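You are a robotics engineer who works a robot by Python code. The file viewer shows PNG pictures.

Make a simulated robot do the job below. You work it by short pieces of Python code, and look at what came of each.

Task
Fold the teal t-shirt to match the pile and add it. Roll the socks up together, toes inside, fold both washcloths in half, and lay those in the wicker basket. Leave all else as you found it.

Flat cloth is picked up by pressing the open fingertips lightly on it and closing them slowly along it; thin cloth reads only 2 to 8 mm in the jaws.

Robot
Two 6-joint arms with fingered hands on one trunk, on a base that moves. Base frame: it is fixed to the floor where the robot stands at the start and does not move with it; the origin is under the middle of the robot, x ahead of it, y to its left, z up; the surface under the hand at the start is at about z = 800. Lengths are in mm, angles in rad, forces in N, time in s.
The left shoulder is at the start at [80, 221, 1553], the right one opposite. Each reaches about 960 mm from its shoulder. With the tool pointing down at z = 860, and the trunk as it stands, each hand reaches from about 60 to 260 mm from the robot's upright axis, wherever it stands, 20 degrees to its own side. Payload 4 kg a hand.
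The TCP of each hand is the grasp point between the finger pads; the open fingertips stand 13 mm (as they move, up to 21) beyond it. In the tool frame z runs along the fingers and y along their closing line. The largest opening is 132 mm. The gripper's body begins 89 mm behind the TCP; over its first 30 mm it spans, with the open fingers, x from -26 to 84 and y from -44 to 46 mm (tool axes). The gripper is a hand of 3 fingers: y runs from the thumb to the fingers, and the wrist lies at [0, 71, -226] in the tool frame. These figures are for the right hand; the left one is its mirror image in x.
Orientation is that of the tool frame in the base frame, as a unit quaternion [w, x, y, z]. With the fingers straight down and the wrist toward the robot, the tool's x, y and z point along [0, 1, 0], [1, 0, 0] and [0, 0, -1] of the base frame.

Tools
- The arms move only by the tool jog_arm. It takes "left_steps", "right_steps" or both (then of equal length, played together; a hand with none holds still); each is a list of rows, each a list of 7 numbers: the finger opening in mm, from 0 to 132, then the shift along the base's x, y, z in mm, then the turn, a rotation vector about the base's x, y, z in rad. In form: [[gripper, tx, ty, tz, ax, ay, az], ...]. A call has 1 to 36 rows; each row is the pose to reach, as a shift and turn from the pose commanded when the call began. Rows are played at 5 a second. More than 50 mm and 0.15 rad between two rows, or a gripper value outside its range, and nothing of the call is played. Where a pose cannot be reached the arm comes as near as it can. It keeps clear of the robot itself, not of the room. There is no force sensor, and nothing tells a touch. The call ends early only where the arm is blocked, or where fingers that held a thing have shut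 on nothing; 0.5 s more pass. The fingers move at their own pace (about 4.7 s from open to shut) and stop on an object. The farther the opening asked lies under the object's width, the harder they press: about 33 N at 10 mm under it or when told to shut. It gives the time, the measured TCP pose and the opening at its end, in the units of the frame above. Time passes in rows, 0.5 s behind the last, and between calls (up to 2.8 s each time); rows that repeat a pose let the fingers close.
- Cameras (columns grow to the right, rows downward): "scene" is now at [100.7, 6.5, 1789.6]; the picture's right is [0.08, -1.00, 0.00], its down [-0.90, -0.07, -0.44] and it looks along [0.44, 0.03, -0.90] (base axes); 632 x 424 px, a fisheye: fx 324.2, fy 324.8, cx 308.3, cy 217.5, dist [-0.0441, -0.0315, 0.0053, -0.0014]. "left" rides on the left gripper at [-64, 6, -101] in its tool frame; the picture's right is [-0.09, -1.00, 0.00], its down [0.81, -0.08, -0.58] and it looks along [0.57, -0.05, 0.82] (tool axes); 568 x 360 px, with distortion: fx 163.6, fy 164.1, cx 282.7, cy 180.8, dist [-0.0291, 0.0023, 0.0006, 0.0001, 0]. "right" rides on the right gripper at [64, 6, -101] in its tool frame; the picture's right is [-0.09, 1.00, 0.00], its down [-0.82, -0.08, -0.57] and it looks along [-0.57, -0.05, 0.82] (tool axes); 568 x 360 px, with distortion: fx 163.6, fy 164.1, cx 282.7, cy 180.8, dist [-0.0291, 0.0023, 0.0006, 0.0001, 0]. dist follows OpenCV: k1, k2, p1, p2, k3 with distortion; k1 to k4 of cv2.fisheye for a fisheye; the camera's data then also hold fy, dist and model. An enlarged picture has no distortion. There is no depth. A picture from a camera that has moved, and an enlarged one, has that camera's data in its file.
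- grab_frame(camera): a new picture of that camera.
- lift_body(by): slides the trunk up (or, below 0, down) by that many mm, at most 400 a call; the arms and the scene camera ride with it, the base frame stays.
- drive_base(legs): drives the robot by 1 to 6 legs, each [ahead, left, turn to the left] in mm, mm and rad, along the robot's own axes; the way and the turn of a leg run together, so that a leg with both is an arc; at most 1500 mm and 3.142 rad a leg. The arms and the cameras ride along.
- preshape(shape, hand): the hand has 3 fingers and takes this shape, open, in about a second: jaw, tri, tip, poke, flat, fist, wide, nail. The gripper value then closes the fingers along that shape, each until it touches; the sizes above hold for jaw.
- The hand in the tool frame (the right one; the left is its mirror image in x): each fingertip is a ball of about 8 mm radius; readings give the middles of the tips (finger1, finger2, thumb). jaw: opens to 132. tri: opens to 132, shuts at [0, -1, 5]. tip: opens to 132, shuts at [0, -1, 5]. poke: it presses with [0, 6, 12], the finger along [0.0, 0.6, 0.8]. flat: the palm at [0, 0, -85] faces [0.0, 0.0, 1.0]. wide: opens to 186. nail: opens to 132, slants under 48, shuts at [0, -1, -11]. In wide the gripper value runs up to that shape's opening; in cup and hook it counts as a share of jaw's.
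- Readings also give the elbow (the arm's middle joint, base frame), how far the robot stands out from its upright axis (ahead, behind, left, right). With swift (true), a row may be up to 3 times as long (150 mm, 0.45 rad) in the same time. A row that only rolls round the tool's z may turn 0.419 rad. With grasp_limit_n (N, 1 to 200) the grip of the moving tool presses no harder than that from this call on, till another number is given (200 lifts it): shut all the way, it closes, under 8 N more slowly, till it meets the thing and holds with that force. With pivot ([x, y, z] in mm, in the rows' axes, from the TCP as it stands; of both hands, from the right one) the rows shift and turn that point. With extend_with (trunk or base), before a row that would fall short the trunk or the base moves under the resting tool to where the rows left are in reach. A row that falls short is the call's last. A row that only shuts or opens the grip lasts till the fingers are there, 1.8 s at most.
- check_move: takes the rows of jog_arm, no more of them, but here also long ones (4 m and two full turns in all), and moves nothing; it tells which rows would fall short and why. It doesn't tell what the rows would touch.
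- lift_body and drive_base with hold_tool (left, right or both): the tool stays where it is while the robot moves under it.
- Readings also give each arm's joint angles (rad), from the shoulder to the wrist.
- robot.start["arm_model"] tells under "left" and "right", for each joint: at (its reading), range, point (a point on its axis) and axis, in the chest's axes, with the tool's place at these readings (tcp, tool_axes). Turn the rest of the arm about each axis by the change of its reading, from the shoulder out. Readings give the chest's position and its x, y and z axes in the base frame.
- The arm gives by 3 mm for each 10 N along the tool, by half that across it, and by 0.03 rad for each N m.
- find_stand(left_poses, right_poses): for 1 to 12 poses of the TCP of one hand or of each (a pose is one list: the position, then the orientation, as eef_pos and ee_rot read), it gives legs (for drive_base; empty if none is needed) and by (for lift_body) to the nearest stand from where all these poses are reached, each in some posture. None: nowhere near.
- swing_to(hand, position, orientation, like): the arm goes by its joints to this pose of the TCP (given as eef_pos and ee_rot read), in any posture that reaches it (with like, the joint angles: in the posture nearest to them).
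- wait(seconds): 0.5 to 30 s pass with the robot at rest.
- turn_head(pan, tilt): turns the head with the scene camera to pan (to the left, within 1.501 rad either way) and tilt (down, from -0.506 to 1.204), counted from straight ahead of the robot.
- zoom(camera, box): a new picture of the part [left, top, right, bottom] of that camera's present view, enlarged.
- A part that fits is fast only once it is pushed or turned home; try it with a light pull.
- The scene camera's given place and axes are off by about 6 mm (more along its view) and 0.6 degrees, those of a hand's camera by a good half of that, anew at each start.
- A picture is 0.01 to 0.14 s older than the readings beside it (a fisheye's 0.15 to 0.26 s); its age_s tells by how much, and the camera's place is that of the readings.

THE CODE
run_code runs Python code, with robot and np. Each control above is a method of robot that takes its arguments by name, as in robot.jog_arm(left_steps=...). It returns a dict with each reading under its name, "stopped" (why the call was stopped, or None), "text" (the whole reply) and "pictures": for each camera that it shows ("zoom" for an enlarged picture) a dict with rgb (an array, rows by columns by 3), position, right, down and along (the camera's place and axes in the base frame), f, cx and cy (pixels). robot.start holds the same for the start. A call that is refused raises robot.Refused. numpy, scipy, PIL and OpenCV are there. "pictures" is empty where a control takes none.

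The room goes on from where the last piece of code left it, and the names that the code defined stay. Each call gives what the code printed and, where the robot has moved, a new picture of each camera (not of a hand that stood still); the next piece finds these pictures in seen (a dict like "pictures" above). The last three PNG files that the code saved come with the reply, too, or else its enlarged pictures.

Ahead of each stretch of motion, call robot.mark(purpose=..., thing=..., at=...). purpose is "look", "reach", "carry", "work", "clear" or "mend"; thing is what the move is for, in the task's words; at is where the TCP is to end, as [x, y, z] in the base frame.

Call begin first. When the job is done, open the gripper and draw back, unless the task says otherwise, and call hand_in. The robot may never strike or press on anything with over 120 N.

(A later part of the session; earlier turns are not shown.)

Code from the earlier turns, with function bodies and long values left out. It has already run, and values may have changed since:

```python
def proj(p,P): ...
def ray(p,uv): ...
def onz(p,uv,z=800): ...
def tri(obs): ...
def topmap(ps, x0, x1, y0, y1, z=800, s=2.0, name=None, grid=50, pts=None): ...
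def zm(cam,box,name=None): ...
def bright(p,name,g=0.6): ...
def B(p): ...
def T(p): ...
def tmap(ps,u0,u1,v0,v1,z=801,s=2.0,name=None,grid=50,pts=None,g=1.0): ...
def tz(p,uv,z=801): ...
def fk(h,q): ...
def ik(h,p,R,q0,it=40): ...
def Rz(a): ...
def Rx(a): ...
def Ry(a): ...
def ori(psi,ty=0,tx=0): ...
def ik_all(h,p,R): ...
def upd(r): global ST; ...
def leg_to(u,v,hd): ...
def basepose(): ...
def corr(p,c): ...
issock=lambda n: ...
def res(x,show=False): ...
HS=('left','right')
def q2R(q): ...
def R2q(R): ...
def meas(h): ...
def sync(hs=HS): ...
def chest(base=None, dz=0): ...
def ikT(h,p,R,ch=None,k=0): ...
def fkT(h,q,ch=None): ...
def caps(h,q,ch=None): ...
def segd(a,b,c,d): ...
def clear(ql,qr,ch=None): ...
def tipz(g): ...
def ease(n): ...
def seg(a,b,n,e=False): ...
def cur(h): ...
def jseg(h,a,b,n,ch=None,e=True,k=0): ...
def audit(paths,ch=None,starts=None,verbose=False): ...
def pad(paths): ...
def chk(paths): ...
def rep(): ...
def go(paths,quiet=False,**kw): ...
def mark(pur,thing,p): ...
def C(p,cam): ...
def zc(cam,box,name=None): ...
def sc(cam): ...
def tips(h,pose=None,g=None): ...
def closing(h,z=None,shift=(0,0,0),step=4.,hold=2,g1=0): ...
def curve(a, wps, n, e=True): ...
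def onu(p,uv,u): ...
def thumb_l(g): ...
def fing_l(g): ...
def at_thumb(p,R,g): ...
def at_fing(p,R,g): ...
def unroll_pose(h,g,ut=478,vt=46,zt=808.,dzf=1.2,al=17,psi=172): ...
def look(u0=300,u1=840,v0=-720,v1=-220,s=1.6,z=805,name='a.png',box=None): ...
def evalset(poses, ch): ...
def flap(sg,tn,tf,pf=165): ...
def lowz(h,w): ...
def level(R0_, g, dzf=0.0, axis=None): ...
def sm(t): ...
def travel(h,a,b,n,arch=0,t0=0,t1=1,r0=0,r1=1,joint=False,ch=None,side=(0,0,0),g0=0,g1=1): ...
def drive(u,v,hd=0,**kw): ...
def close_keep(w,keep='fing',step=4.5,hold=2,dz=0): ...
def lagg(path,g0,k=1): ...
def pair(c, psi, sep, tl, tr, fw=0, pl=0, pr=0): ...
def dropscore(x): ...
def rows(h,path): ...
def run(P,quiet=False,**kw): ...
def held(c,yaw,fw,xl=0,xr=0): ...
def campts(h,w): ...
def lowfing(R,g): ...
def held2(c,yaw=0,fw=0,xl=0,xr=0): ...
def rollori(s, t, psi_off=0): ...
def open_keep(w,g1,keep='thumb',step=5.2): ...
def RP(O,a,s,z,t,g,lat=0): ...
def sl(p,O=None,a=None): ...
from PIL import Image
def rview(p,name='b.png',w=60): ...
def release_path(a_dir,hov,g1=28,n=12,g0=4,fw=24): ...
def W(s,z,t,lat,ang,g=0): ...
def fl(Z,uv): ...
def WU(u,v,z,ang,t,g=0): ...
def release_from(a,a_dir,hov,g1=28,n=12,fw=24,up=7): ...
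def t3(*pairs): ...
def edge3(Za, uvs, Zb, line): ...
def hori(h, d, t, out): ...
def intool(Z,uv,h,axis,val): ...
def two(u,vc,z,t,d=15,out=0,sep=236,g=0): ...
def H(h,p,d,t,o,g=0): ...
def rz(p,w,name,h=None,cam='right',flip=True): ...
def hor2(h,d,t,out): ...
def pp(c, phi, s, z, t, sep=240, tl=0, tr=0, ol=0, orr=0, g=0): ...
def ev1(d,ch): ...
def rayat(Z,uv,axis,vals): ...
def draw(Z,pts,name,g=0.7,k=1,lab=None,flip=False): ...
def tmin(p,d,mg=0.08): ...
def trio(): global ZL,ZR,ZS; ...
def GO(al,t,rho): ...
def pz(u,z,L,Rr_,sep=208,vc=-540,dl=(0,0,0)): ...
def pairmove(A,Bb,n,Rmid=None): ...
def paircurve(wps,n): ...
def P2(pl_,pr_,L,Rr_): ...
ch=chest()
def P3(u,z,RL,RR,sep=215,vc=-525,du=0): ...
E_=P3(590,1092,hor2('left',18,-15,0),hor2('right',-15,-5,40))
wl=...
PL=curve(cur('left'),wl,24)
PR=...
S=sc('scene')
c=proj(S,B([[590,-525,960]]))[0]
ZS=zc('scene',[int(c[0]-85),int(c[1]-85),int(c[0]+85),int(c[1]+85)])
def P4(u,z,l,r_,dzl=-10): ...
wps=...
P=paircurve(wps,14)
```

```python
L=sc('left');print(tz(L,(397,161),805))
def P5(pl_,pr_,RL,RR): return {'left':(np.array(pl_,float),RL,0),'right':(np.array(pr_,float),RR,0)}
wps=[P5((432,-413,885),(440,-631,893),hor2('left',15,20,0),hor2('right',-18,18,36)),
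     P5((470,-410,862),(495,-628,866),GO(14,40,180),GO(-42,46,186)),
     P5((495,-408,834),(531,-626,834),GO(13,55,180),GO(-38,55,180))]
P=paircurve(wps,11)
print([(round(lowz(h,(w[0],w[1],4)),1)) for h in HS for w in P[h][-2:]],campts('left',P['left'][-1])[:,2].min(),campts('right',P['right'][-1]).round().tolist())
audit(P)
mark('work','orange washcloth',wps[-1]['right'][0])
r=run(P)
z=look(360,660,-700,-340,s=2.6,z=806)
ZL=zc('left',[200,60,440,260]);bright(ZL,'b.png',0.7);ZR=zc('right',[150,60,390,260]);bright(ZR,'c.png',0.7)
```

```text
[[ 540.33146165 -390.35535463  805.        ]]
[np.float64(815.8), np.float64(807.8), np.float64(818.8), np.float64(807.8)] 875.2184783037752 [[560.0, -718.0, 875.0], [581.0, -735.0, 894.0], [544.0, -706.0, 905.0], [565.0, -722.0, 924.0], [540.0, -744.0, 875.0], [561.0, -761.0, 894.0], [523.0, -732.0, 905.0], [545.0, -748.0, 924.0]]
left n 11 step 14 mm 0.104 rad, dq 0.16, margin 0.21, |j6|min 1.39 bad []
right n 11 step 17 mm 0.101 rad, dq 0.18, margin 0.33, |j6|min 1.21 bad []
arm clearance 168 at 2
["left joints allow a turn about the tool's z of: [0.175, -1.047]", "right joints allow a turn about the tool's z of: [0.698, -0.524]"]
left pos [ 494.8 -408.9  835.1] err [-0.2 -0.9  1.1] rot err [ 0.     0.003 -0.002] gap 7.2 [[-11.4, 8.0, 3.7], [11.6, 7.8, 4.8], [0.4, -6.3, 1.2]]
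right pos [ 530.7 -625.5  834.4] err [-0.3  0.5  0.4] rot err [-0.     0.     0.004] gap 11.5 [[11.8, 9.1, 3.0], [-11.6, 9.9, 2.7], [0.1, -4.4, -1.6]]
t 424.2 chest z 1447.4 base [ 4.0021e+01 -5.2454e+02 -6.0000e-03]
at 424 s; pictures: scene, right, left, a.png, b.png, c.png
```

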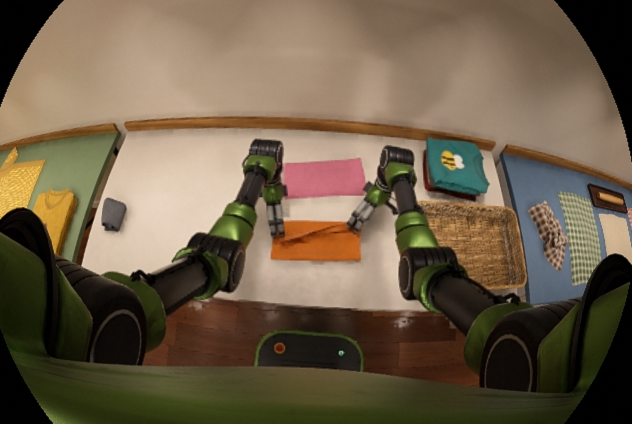

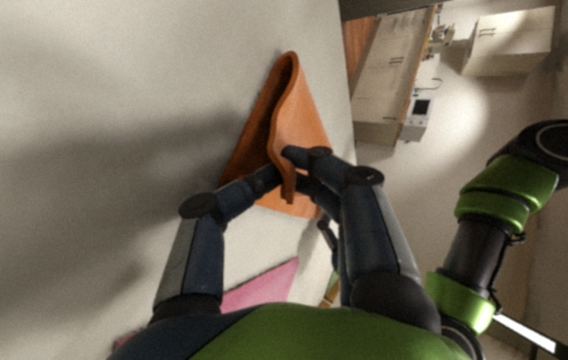

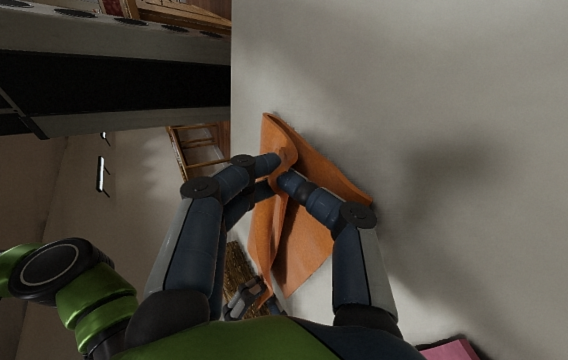

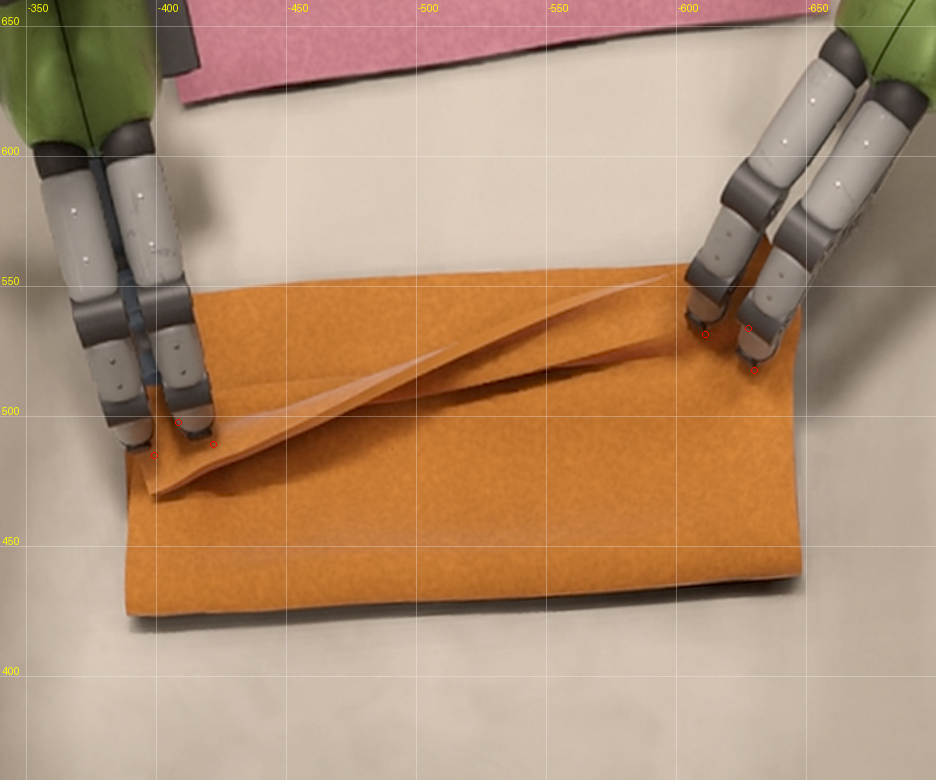

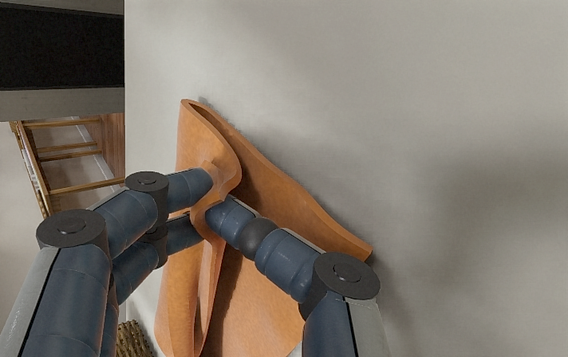

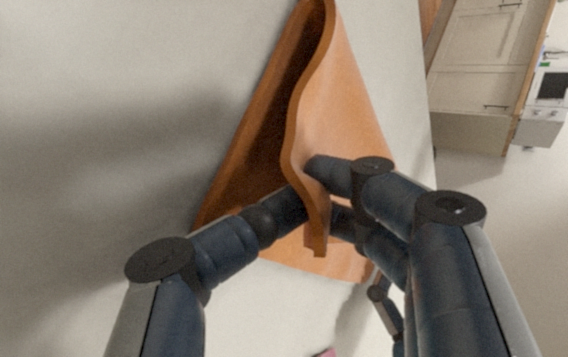

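```python
aL=cur('left')
OL=open_keep((aL[0],aL[1],2),44,'thumb')
mark('clear','orange washcloth',OL[-1][0])
r=run({'left':OL})
z=look(360,660,-700,-340,s=2.6,z=806)
ZL=zc('left',[200,60,440,260]);bright(ZL,'b.png',0.7)
```

```text
["left joints allow a turn about the tool's z of: [0.175, -1.222]"]
left pos [ 482.6 -411.   851.7] err [-0.6 -0.3  0.5] rot err [-0.001  0.002 -0.001] gap 42.1 [[-11.7, 29.9, 4.2], [12.4, 28.9, 5.5], [0.3, -31.2, 5.1]]
right pos [ 530.7 -626.2  834.3] err [-0.3 -0.2  0.3] rot err [-0.003 -0.004  0.002] gap 11.9 [[11.8, 9.1, 3.0], [-11.6, 9.9, 2.7], [0.1, -4.4, -1.6]]
t 426.7 chest z 1447.4 base [ 4.0021e+01 -5.2454e+02 -6.0000e-03]
at 427 s; pictures: scene, left, a.png, b.png
```

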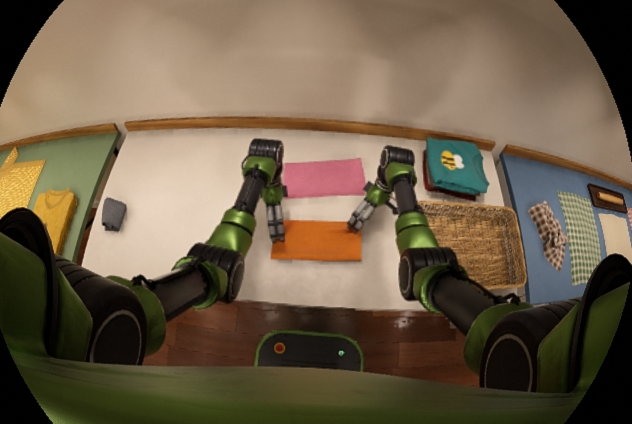

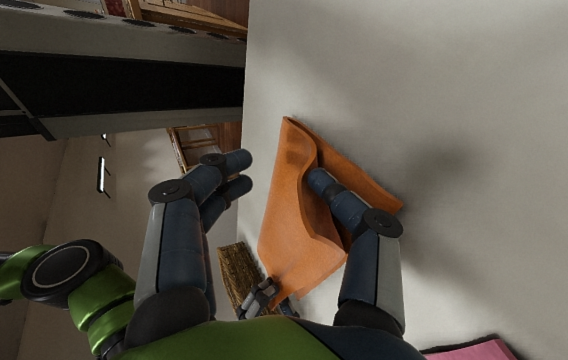

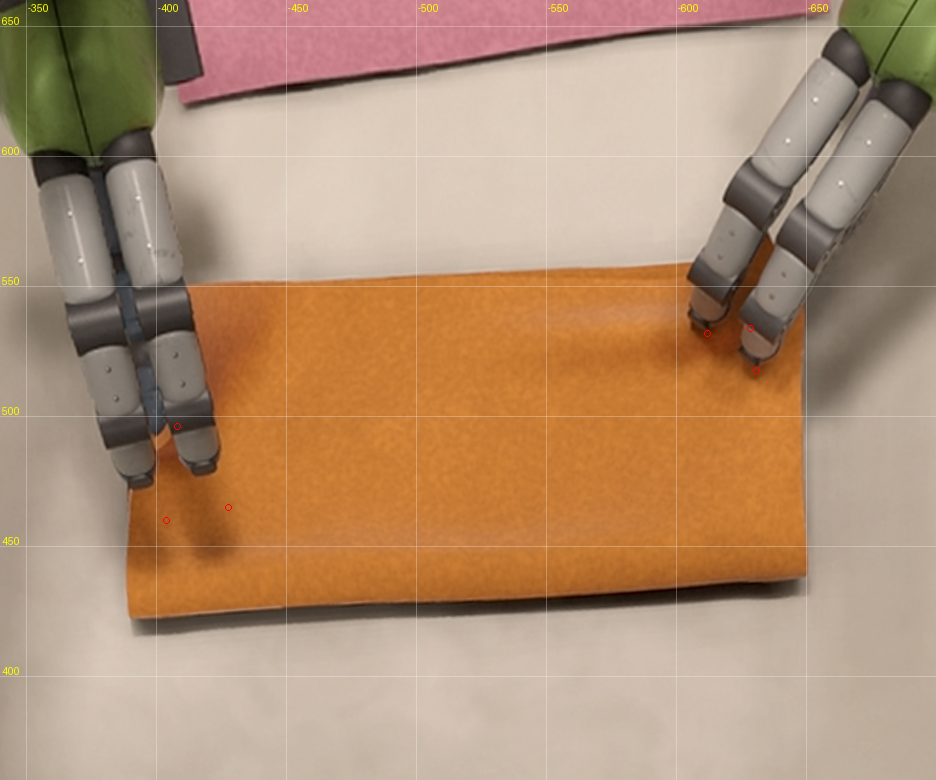

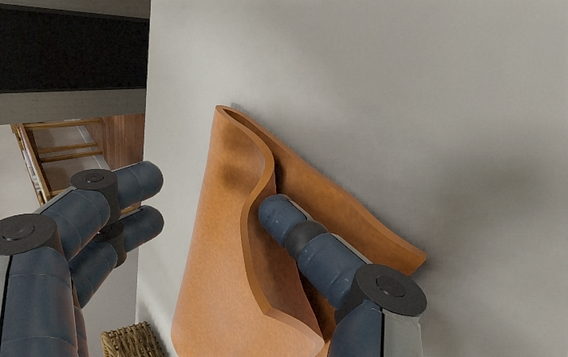

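```python
aR=cur('right');OR_=open_keep((aR[0],aR[1],4),28,'thumb');bR=OR_[-1];bL=cur('left')
dR=np.array([np.cos(np.radians(-45)),np.sin(np.radians(-45)),0])
eL=(np.array([512,-300,930.]),rollori(92,-2),96)
eR=(np.array([520,-680,975.]),hor2('right',-15,0,10),36)
PL=curve(bL,[(bL[0]+[6,36,1],bL[1],44),(bL[0]+[14,62,36],GO(25,46,180),55),eL],18)
PR=OR_+curve(bR,[(bR[0]+dR*36+[0,0,3],bR[1],30),(bR[0]+dR*48+[0,0,45],GO(-36,44,180),34),eR],14)
print([round(lowz('left',w)) for w in PL]);print([round(lowz('right',w)) for w in PR])
print([campts('right',w)[np.argmin(campts('right',w)[:,1])].round().tolist() for w in PR[3:11]])
audit({'left':PL,'right':PR})
```

```text
[815, 816, 822, 837, 851, 858, 865, 872, 879, 886, 893, 899, 904, 909, 913, 916, 916, 915]
[809, 810, 811, 811, 812, 813, 820, 843, 864, 881, 897, 913, 927, 939, 948, 955, 959, 961]
[[556.0, -757.0, 904.0], [566.0, -768.0, 904.0], [577.0, -779.0, 906.0], [583.0, -783.0, 915.0], [585.0, -783.0, 945.0], [583.0, -782.0, 973.0], [579.0, -783.0, 993.0], [574.0, -784.0, 1012.0]]
left n 18 step 19 mm 0.129 rad, dq 0.13, margin 0.05, |j6|min 1.71 bad []
right n 18 step 22 mm 0.104 rad, dq 0.18, margin 0.31, |j6|min 1.40 bad []
arm clearance 185 at 0
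at 427 s; pictures: none, as the robot has not moved
```

```python
dR=np.array([np.cos(np.radians(-36)),np.sin(np.radians(-36)),0])
eL=(np.array([532,-150,925.]),rollori(92,0),100)
PL=curve(bL,[(bL[0]+[6,36,1],bL[1],44),(bL[0]+[14,72,36],GO(25,46,180),55),eL],18)
PR=OR_+curve(bR,[(bR[0]+dR*36+[0,0,3],bR[1],30),(bR[0]+dR*46+[0,0,45],GO(-36,44,180),34),eR],14)
audit({'left':PL,'right':PR})
mark('clear','orange washcloth',eR[0])
r=run({'left':PL,'right':PR})
z=look(360,830,-720,-340,s=2.2,z=808)
S=sc('scene');c=proj(S,B([[480,-990,850]]))[0];BS=zc('scene',[int(c[0]-70),int(c[1]-70),int(c[0]+70),int(c[1]+70)]);bright(BS,'b.png',0.8)
```

```text
left n 18 step 21 mm 0.128 rad, dq 0.13, margin 0.16, |j6|min 1.70 bad []
right n 18 step 22 mm 0.104 rad, dq 0.18, margin 0.31, |j6|min 1.40 bad []
arm clearance 184 at 0
["left joints allow a turn about the tool's z of: [1.047, -0.524]", "right joints allow a turn about the tool's z of: [1.047, -0.175]"]
left pos [ 531.7 -150.3  925.6] err [-0.3 -0.3  0.6] rot err [-0.006  0.001 -0.   ] gap 99.7 [[-12.5, 57.2, 6.5], [11.8, 56.4, 6.9], [-0.3, -59.0, 3.7]]
right pos [ 519.6 -680.3  975.6] err [-0.4 -0.3  0.6] rot err [ 0.001 -0.002  0.001] gap 34.2 [[11.5, 25.4, 6.5], [-12.4, 26.3, 4.6], [0.4, -26.5, 3.8]]
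t 430.9 chest z 1447.4 base [ 4.0021e+01 -5.2454e+02 -6.0000e-03]
at 431 s; pictures: scene, right, left, a.png, b.png
```

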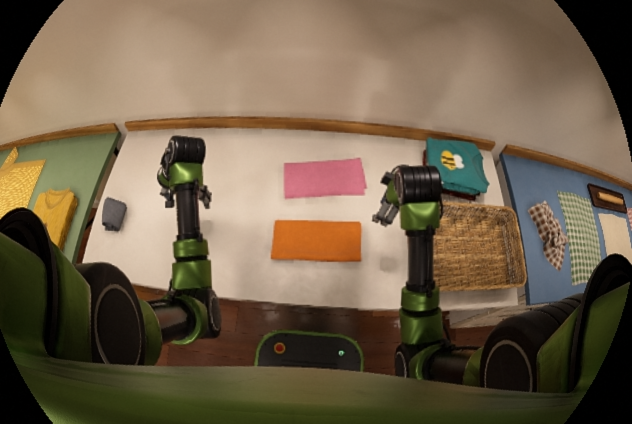

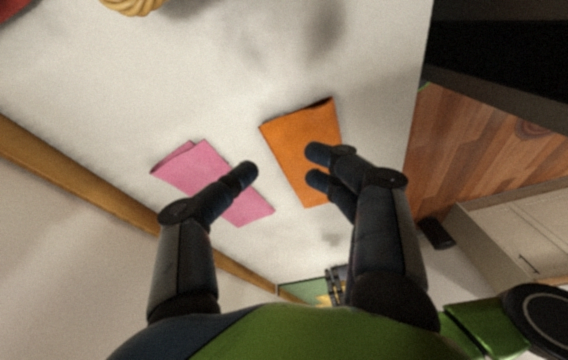

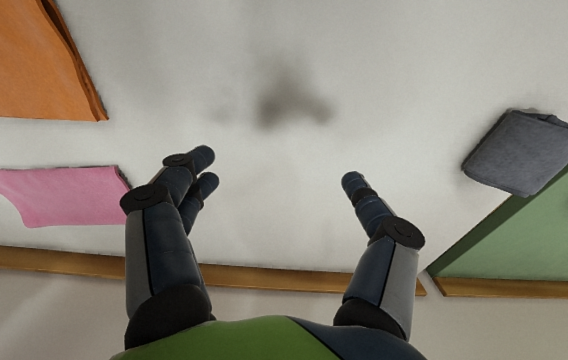

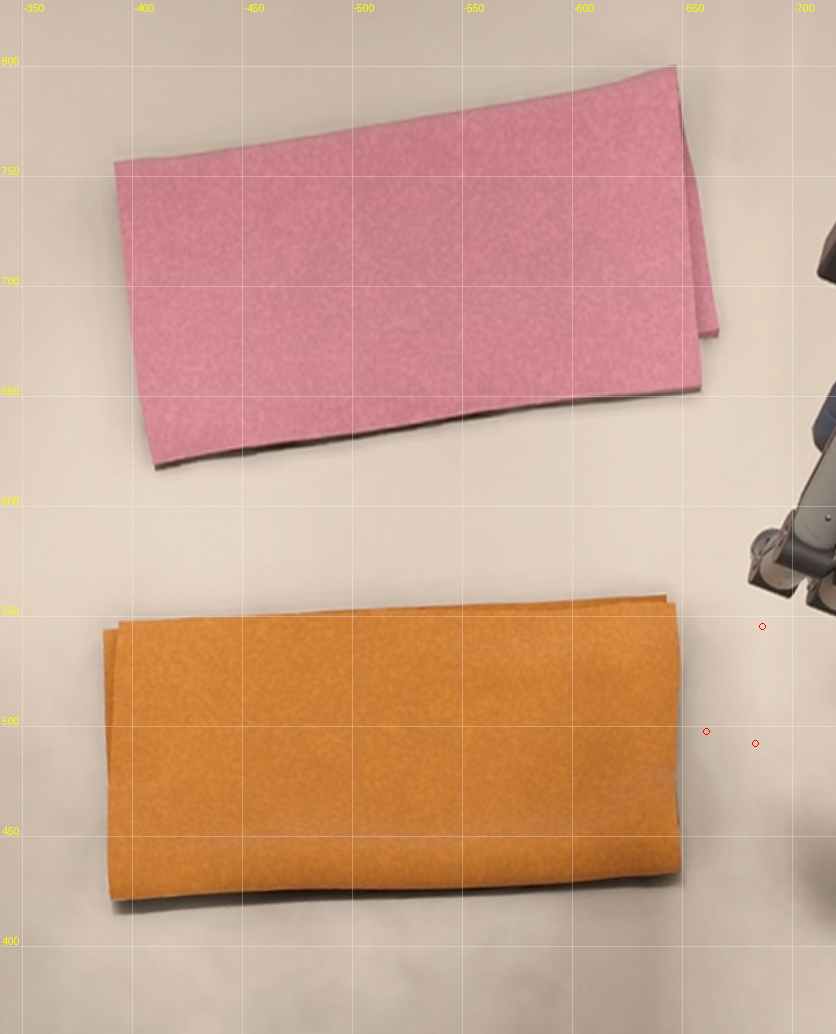

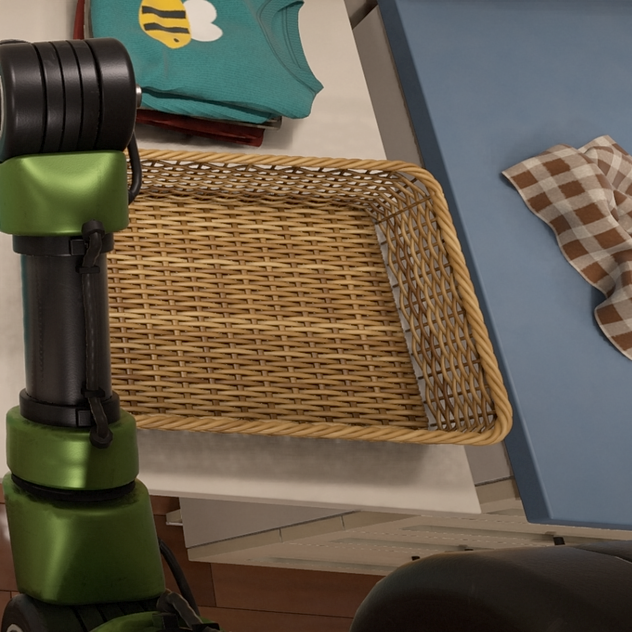

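```python
for nm,uv,z_ in [('floor far right',(372,212),808),('floor far mid',(150,197),808),('floor near right',(428,425),808),('rim far right',(425,168),885),('rim near right',(505,436),885),('rim far',(150,155),885),('rim near',(150,421),885)]:
    print(nm,tz(BS,uv,z_)[0].round())
Sx=dict(S)
tmap([S,BS],300,680,-1220,-760,z=808,s=2,name='a.png',g=0.8)
for bu,bv in [(0,-800),(0,-900),(-60,-800),(-60,-900),(0,-1000)]:
    ch=chest((bu,bv,0))
    print(bu,bv,[(d,[ev1({'left':(np.array([420,-990,z_]),rollori(d,0),0)},ch)[0] for z_ in (825,980)]) for d in (0,20,60,90)])
```

```text
floor far right [  598. -1160.   808.]
floor far mid [ 597. -932.  808.]
floor near right [  377. -1162.   808.]
rim far right [  609. -1166.   885.]
rim near right [  351. -1169.   885.]
rim far [ 603. -901.  885.]
rim near [ 341. -869.  885.]
0 -800 [(0, [(0.83, 4), (0.47, 4)]), (20, [(0.63, 4), (0.29, 4)]), (60, [(0.28, 4), (-0.09, 4)]), (90, [(0.15, 4), (-0.32, 4)])]
0 -900 [(0, [(0.82, 5), (0.46, 4)]), (20, [(0.64, 4), (0.29, 4)]), (60, [(0.23, 4), (-0.1, 4)]), (90, [(-0.0, 4), (-0.37, 4)])]
-60 -800 [(0, [(0.93, 5), (0.55, 4)]), (20, [(0.75, 4), (0.39, 4)]), (60, [(0.46, 2), (0.02, 4)]), (90, [None, (-0.2, 4)])]
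-60 -900 [(0, [(0.74, 5), (0.52, 5)]), (20, [(0.73, 4), (0.38, 4)]), (60, [(0.33, 4), (-0.01, 4)]), (90, [(0.11, 4), (-0.28, 4)])]
0 -1000 [(0, [(0.62, 5), (0.42, 5)]), (20, [(0.73, 4), (0.35, 4)]), (60, [(0.29, 4), (-0.05, 4)]), (90, [(0.01, 4), (-0.34, 4)])]
at 431 s; pictures: a.png
```

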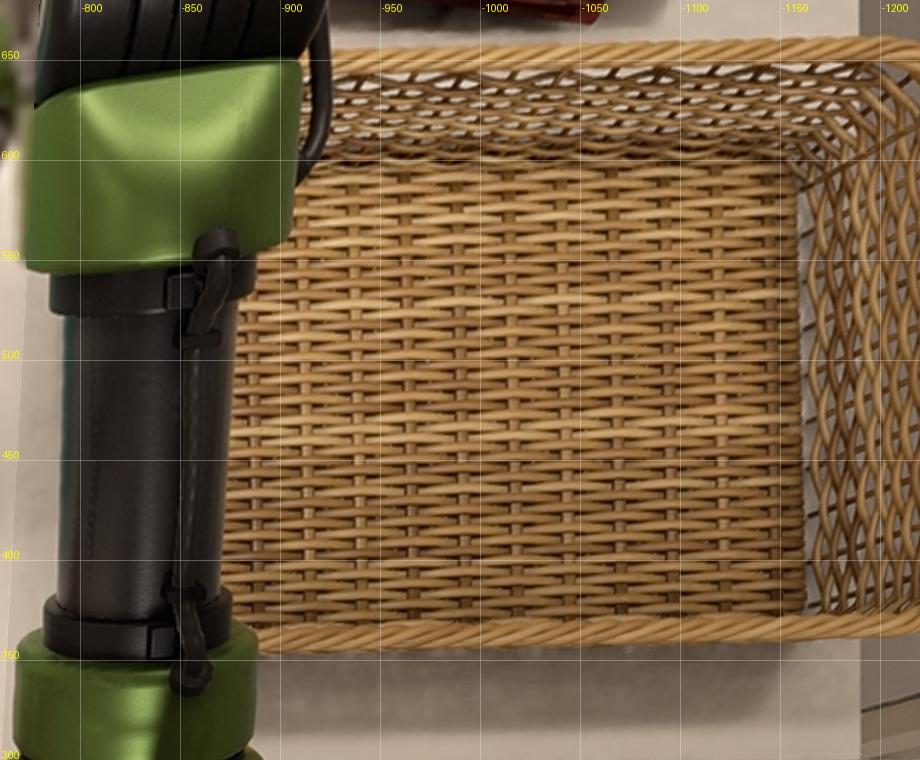

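```python
mark('reach','socks',[512,190,815])
r=drive(20,-185,0);rep()
L=sc('left');ZL=zc('left',[190,60,390,240]);bright(ZL,'a.png',0.55)
tmap([L,ZL],420,620,100,300,z=812,s=4,name='b.png',g=0.55,pts=tips('left'),grid=25)
```

```text
None base [ 2.49240e+01 -1.91476e+02 -5.00000e-03]
left pos [511.5 186.6 925. ] err [0. 0. 0.] rot err [0. 0. 0.] gap 99.7 [[-12.5, 57.2, 6.5], [11.8, 56.4, 6.9], [-0.3, -59.0, 3.7]]
right pos [ 500.6 -343.1  975.5] err [0. 0. 0.] rot err [0. 0. 0.] gap 34.2 [[11.5, 25.4, 6.5], [-12.4, 26.3, 4.6], [0.4, -26.5, 3.8]]
t 433.7 chest z 1447.4 base [ 2.49240e+01 -1.91476e+02 -5.00000e-03]
at 434 s; pictures: scene, right, left, a.png, b.png
```

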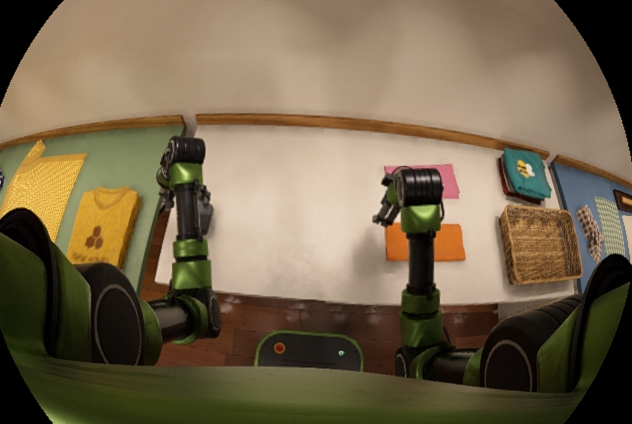

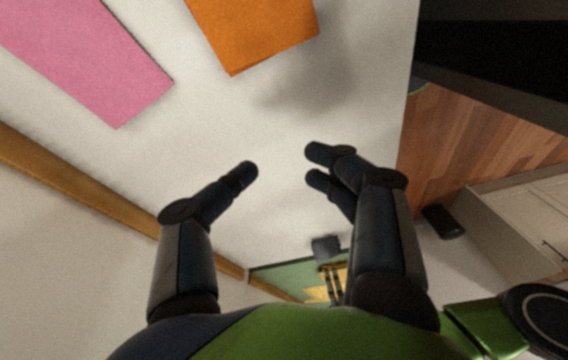

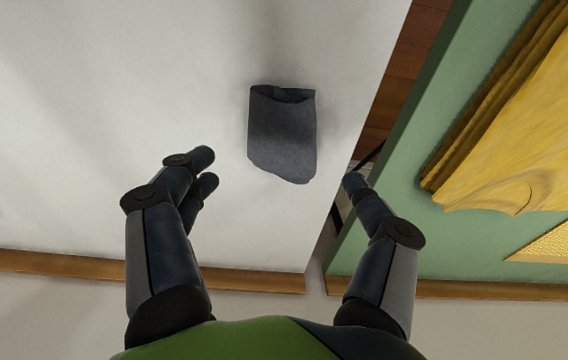

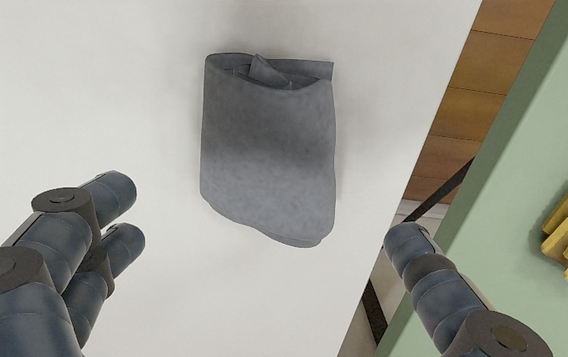

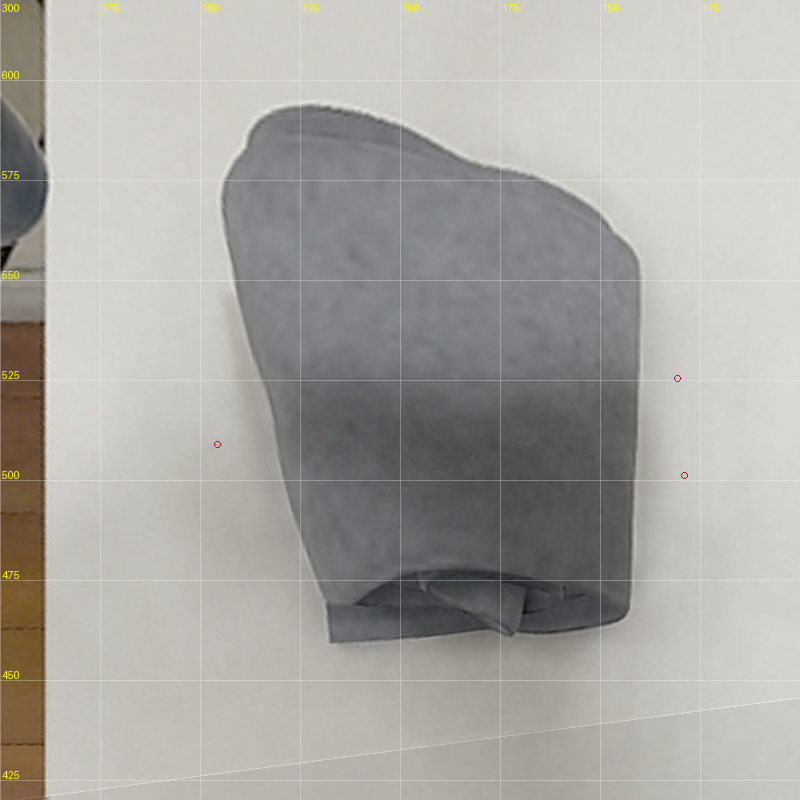

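```python
Ze=zc('left',[245,70,320,120]);im=(255*(Ze['rgb']/255.)**0.45).astype(np.uint8);Image.fromarray(im).resize((1136,714),Image.LANCZOS).save('a.png')
ZR=rz([505,185,825],20,'b.png',h=14)
```

```text
at 434 s; pictures: a.png, b.png
```

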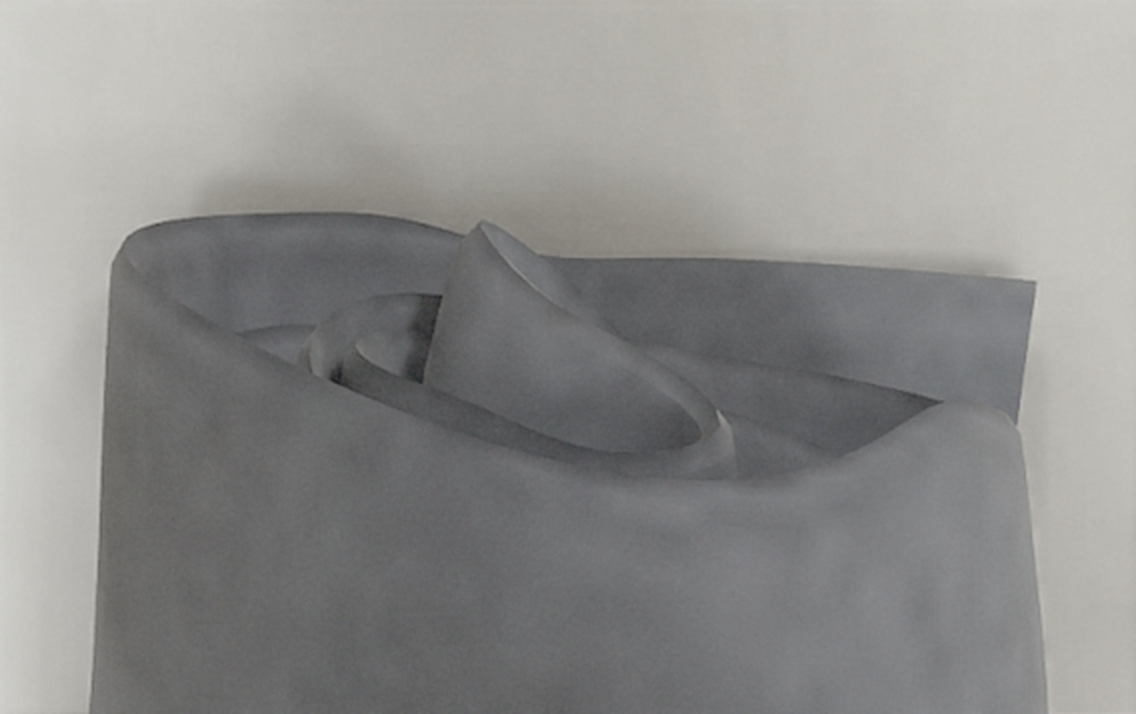

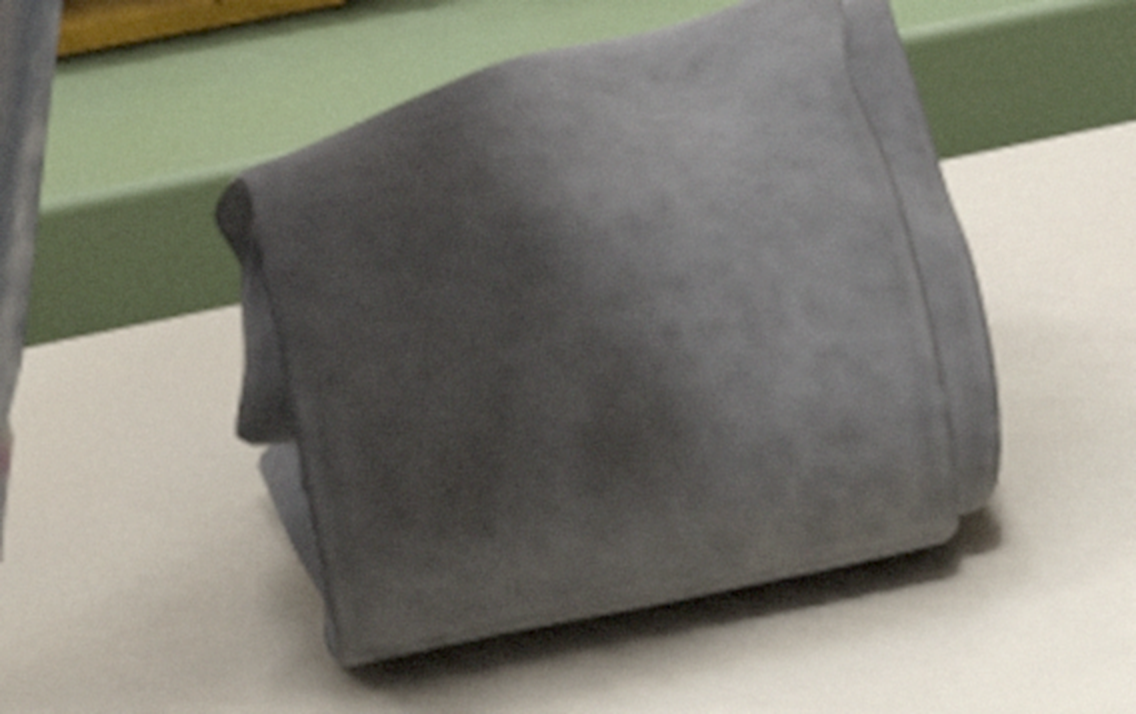

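```python
g=100;R=rollori(94,0)
w0=(np.array([507,186,817.5]),R,g)
print(tips('left',w0[:2],g).round(1))
P=curve(cur('left'),[w0],7)
gs=list(np.arange(g-5.5,34,-5.5))+[34]
Cl=[(w0[0]+R[:,1]*(-(g-x)/2*0.45)+[0,0,-1.0*(g-x)/g],R,x) for x in gs]
P+=Cl+[Cl[-1]]
audit({'left':P})
mark('reach','socks',w0[0])
r=run({'left':P})
ZL=zc('left',[180,70,400,270]);bright(ZL,'a.png',0.5)
ZR=rz([505,185,830],24,'b.png',h=16)
```

```text
[[523.  129.5 812.3]
 [499.  127.8 812.3]
 [502.9 244.4 813.5]]
left n 20 step 20 mm 0.006 rad, dq 0.05, margin 0.33, |j6|min 1.46 bad []
arm clearance 318 at 6
["left joints allow a turn about the tool's z of: [1.047, -1.047]"]
left pos [506.  199.7 817.4] err [ 0.  -1.2  0.6] rot err [ 0.     0.004 -0.003] gap 25.2 [[-12.0, 15.3, 3.5], [12.1, 17.4, 3.3], [-0.3, -12.4, -0.9]]
right pos [ 500.6 -344.1  975.2] err [ 0.  -0.9 -0.3] rot err [ 0.002  0.001 -0.001] gap 34.2 [[11.5, 25.4, 6.5], [-12.4, 26.3, 4.6], [0.4, -26.5, 3.8]]
t 438.2 chest z 1447.4 base [ 2.48960e+01 -1.91572e+02 -5.00000e-03]
at 438 s; pictures: scene, left, a.png, b.png
```

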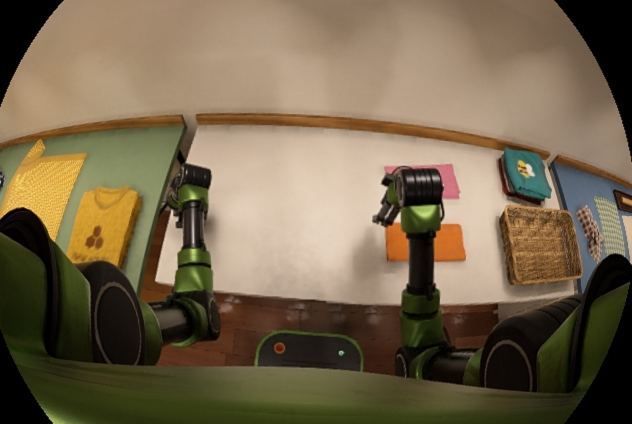

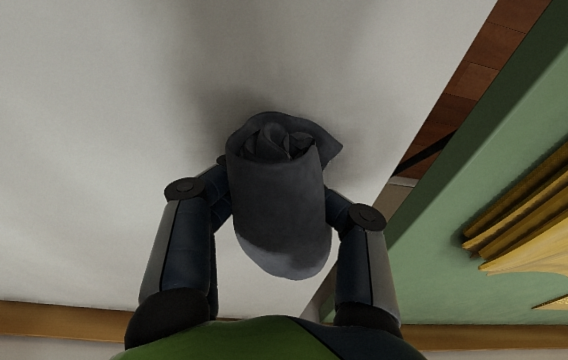

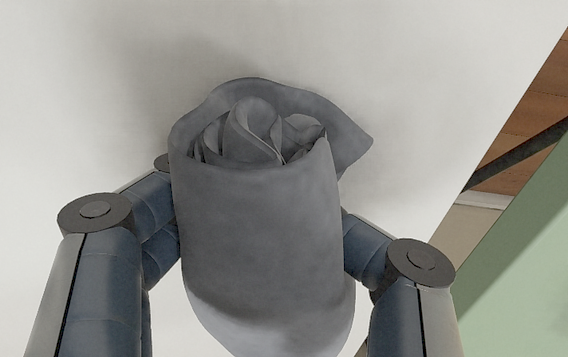

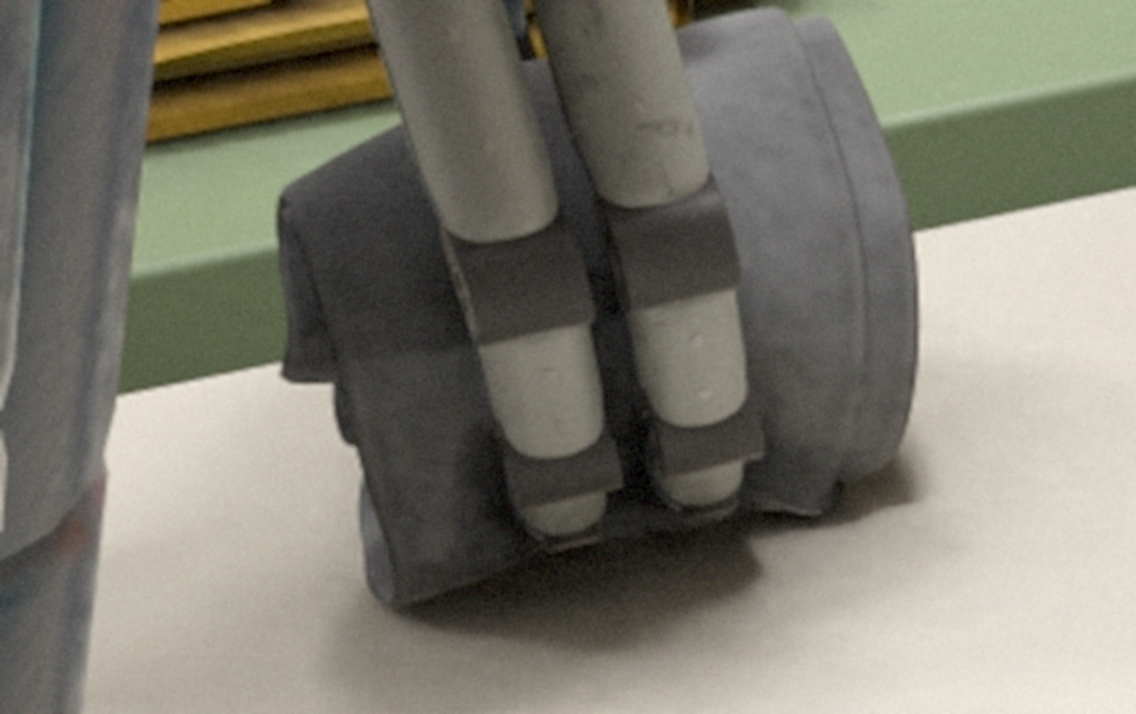

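```python
def NP(c,az,z,t,dl,dr,sep=180,out=0,g=0):
    e=np.array([-np.sin(np.radians(az)),np.cos(np.radians(az)),0]);c=np.array([c[0],c[1],z],float)
    return {'left':(c+e*sep/2,Rz(az)@hor2('left',dl,t,out),g),'right':(c-e*sep/2,Rz(az)@hor2('right',dr,t,out),g)}
for b in [(120,-760,0),(120,-700,0),(100,-640,0),(100,-530,0),(120,-700,0.2),(60,-760,0),(60,-900,0),(60,-990,0)]:
    ch=chest(b);print(b)
    print('   pink  ',[ev1(NP((765,-518),9,814,0,dl,dr,out=o),ch) for dl,dr,o in [(0,0,0),(15,-10,8)]])
    print('   orange',[ev1(NP((440,-518),3,816,-10,dl,dr,out=o),ch) for dl,dr,o in [(0,0,0),(15,-10,8)]])
    print('   over  ',[ev1(NP((560,-990),0,1030,-5,dl,dr,out=o),ch) for dl,dr,o in [(0,0,0),(15,-10,8)]])
    print('   lay   ',[ev1(NP((475,-990),0,835,-15,dl,dr,out=o),ch) for dl,dr,o in [(0,0,0),(15,-10,8)]])
```

```text
(120, -760, 0)
   pink   [[(-0.07, 5), None, None], [(0.1, 5), None, None]]
   orange [[(0.58, 2), (0.66, 0), 46], [(0.52, 5), (0.69, 0), 65]]
   over   [[(0.43, 4), (0.13, 5), 64], [(0.37, 4), (-0.05, 5), 96]]
   lay    [[(0.7, 0), (0.56, 2), 53], [(0.72, 4), (0.58, 2), 71]]
(120, -700, 0)
   pink   [[(-0.04, 5), None, None], [(0.27, 5), (0.34, 2), 96]]
   orange [[(0.41, 5), (0.72, 0), 64], [(0.15, 5), (0.76, 0), 97]]
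   over   [[(0.44, 4), (0.27, 5), 64], [(0.38, 4), (0.08, 5), 92]]
   lay    [[(0.65, 0), (0.62, 2), 26], [(0.66, 0), (0.65, 2), 39]]
(100, -640, 0)
   pink   [[(0.14, 5), (0.36, 5), 64], [(0.44, 5), (0.5, 2), 96]]
   orange [[(0.11, 5), (0.8, 2), 65], [(0.33, 5), (0.77, 2), 97]]
   over   [[(0.51, 4), (0.36, 5), 57], [(0.44, 4), (0.17, 5), 83]]
   lay    [[(0.64, 0), (0.73, 2), 12], [(0.66, 0), (0.77, 2), 21]]
(100, -530, 0)
   pink   [[(0.43, 5), (0.0, 5), 64], [(0.72, 5), (0.18, 5), 97]]
   orange [[(0.61, 2), (0.64, 2), 65], [(0.6, 2), (0.62, 2), 98]]
   over   [[(0.66, 4), (0.45, 4), 40], [(0.57, 4), (0.34, 5), 62]]
   lay    [[None, (0.78, 0), None], [None, (0.76, 0), None]]
(120, -700, 0.2)
   pink   [[(0.01, 5), (0.44, 5), 64], [(0.32, 5), (0.61, 5), 97]]
   orange [[(0.14, 5), (0.74, 4), 65], [(-0.13, 5), (0.76, 4), 97]]
   over   [[(0.52, 4), (0.23, 2), 57], [(0.45, 4), (0.18, 5), 83]]
   lay    [[(0.53, 0), (0.6, 2), -3], [(0.54, 0), (0.61, 0), -2]]
(60, -760, 0)
   pink   [[(-0.1, 5), None, None], [(0.15, 5), None, None]]
   orange [[(0.57, 5), (0.8, 0), 62], [(0.27, 5), (0.82, 0), 86]]
   over   [[(0.51, 4), (0.09, 5), 64], [(0.46, 4), (-0.1, 5), 96]]
   lay    [[(0.83, 0), (0.57, 5), 64], [(0.83, 4), (0.41, 5), 88]]
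(60, -900, 0)
   pink   [[None, None, None], [None, None, None]]
   orange [[(0.84, 2), (0.67, 0), 18], [(0.64, 5), (0.69, 0), 30]]
   over   [[(0.33, 5), (-0.04, 5), 64], [(0.48, 4), (0.14, 5), 96]]
   lay    [[(0.8, 2), (0.23, 5), 65], [(0.78, 2), (0.3, 5), 97]]
(60, -990, 0)
   pink   [[None, None, None], [None, None, None]]
   orange [[(0.82, 0), None, None], [(0.77, 5), None, None]]
   over   [[(0.15, 5), (0.17, 5), 64], [(0.41, 2), (0.35, 5), 96]]
   lay    [[(0.68, 2), (0.68, 2), 65], [(0.66, 2), (0.66, 2), 97]]
at 438 s; pictures: none, as the robot has not moved
```

```python
b0=basepose();BN=np.array([100,-700.])
off=np.r_[b0[:2]-BN,0]   # table point as seen from the new stand -> same place relative to the present stand
def sh(w): return (w[0]+off,w[1],w[2])
cL=(np.array([495,-985,965.]),hor2('left',10,0,0),34)
dn=[(np.array([470,-988,880.]),hor2('left',5,8,0),34),(np.array([425,-990,826.]),hor2('left',0,20,0),34)]
parkR=(np.array([560,-1215,1040.]),hor2('right',-30,-10,10),36)
a=cur('left')
PL=curve(a,[(a[0]+[0,-8,70],rollori(88,-3),34),(a[0]+[-40,-330,140],hor2('left',48,-8,0),34),sh(cL)],24)
PR=travel('right',cur('right'),sh(parkR),24,t0=0,t1=0.8)
audit({'left':PL,'right':PR})
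PD=curve(sh(cL),[sh(w) for w in dn],8)
audit({'left':PL+PD,'right':PR})
print(robot.check_move(left_steps=rows('left',PL+PD),right_steps=rows('right',PR+[PR[-1]]*8))['text'][:300])
```

```text
left n 24 step 49 mm 0.086 rad, dq 0.13, margin 0.26, |j6|min 1.49 bad []
right n 24 step 26 mm 0.012 rad, dq 6.24, margin -0.12, |j6|min 1.39 bad [(8, 5), (9, 5), (10, 5), (11, 5), (12, 5), (13, 5), (14, 5), (15, 5), (16, 5), (19, 5), (20, 5), (21, 5), (22, 5), (23, 5)]
arm clearance 27 at 23
left n 32 step 49 mm 0.086 rad, dq 0.13, margin 0.26, |j6|min 1.25 bad []
right n 24 step 26 mm 0.012 rad, dq 6.24, margin -0.12, |j6|min 1.39 bad [(8, 5), (9, 5), (10, 5), (11, 5), (12, 5), (13, 5), (14, 5), (15, 5), (16, 5), (19, 5), (20, 5), (21, 5), (22, 5), (23, 5)]
arm clearance 17 at 27
left hand would fall short: row 22, 23, 24, 25, 26, 27, 28, 29, 30, 31 (row 22: the arm would meet the other arm; short by 16.0 mm and 0.035 rad; no clear posture reaches the last pose from here; it does with the base 0.0 mm ahead and -100.0 to the left; it does with the tool turned by [-0.471, -0.1
at 439 s; pictures: scene
```

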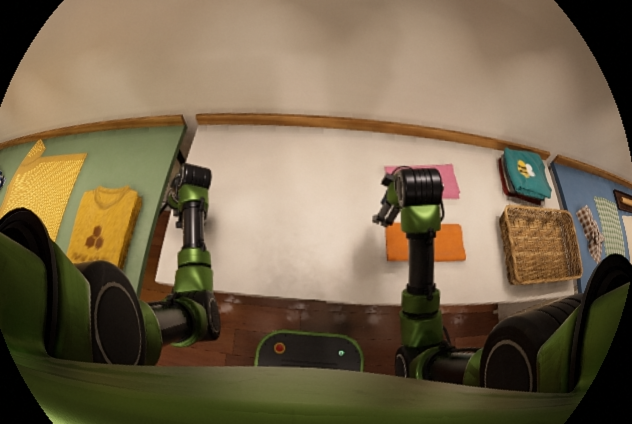

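```python
BN=np.array([80,-840.]);off=np.r_[b0[:2]-BN,0]
parkR=(np.array([560,-1225,1040.]),hor2('right',-45,-5,10),36)
a=cur('left')
PL=curve(a,[(a[0]+[0,-8,70],rollori(88,-3),34),(a[0]+[-35,-260,135],hor2('left',48,-8,0),34),sh(cL)],22)
PR=travel('right',cur('right'),sh(parkR),22,t0=0,t1=0.85,r1=0.6)
PD=curve(sh(cL),[sh(w) for w in dn],8)
audit({'left':PL+PD,'right':PR})
t=robot.check_move(left_steps=rows('left',PL+PD),right_steps=rows('right',PR+[PR[-1]]*8))['text'][:300];print(t)
if t.startswith('every'):
    mark('carry','socks',[425,-990,826])
    r=run({'left':PL,'right':PR})
    ZL=zc('left',[180,70,400,270]);bright(ZL,'a.png',0.5)
    ZR=rz(cur('left')[0]+[0,0,10],45,'b.png',h=30)
```

```text
left n 30 step 44 mm 0.096 rad, dq 0.12, margin 0.36, |j6|min 1.39 bad []
right n 22 step 18 mm 0.039 rad, dq 0.04, margin 0.26, |j6|min 1.41 bad []
arm clearance 61 at 25
every row is in reach
left fingertips at the last pose, as now bent (base frame): [[430.0, -219.0, 828.0], [435.0, -243.0, 828.0], [464.0, -222.0, 817.0]]
right fingertips at the last pose, as now bent (base frame): [[618.0, -411.0, 1033.0], [629.0, -390.0, 1039.0], [669.0, -425.0, 1034.0]]
["left joints allow a turn about the tool's z of: [0.873, -0.698]", "right joints allow a turn about the tool's z of: [0.873, -0.175]"]
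left pos [ 440.6 -338.   965.5] err [ 0.7 -1.4  0.5] rot err [-0.     0.     0.001] gap 19.8 [[-12.1, 17.5, 5.7], [12.2, 20.9, 5.0], [-0.8, -16.3, 4.7]]
right pos [ 504.6 -577.9 1039.5] err [-0.3 -1.3 -0.5] rot err [0.005 0.001 0.001] gap 34.2 [[11.5, 25.4, 6.5], [-12.4, 26.3, 4.6], [0.4, -26.5, 3.8]]
t 444.7 chest z 1447.4 base [ 2.48960e+01 -1.91572e+02 -5.00000e-03]
at 445 s; pictures: scene, right, left, a.png, b.png
```

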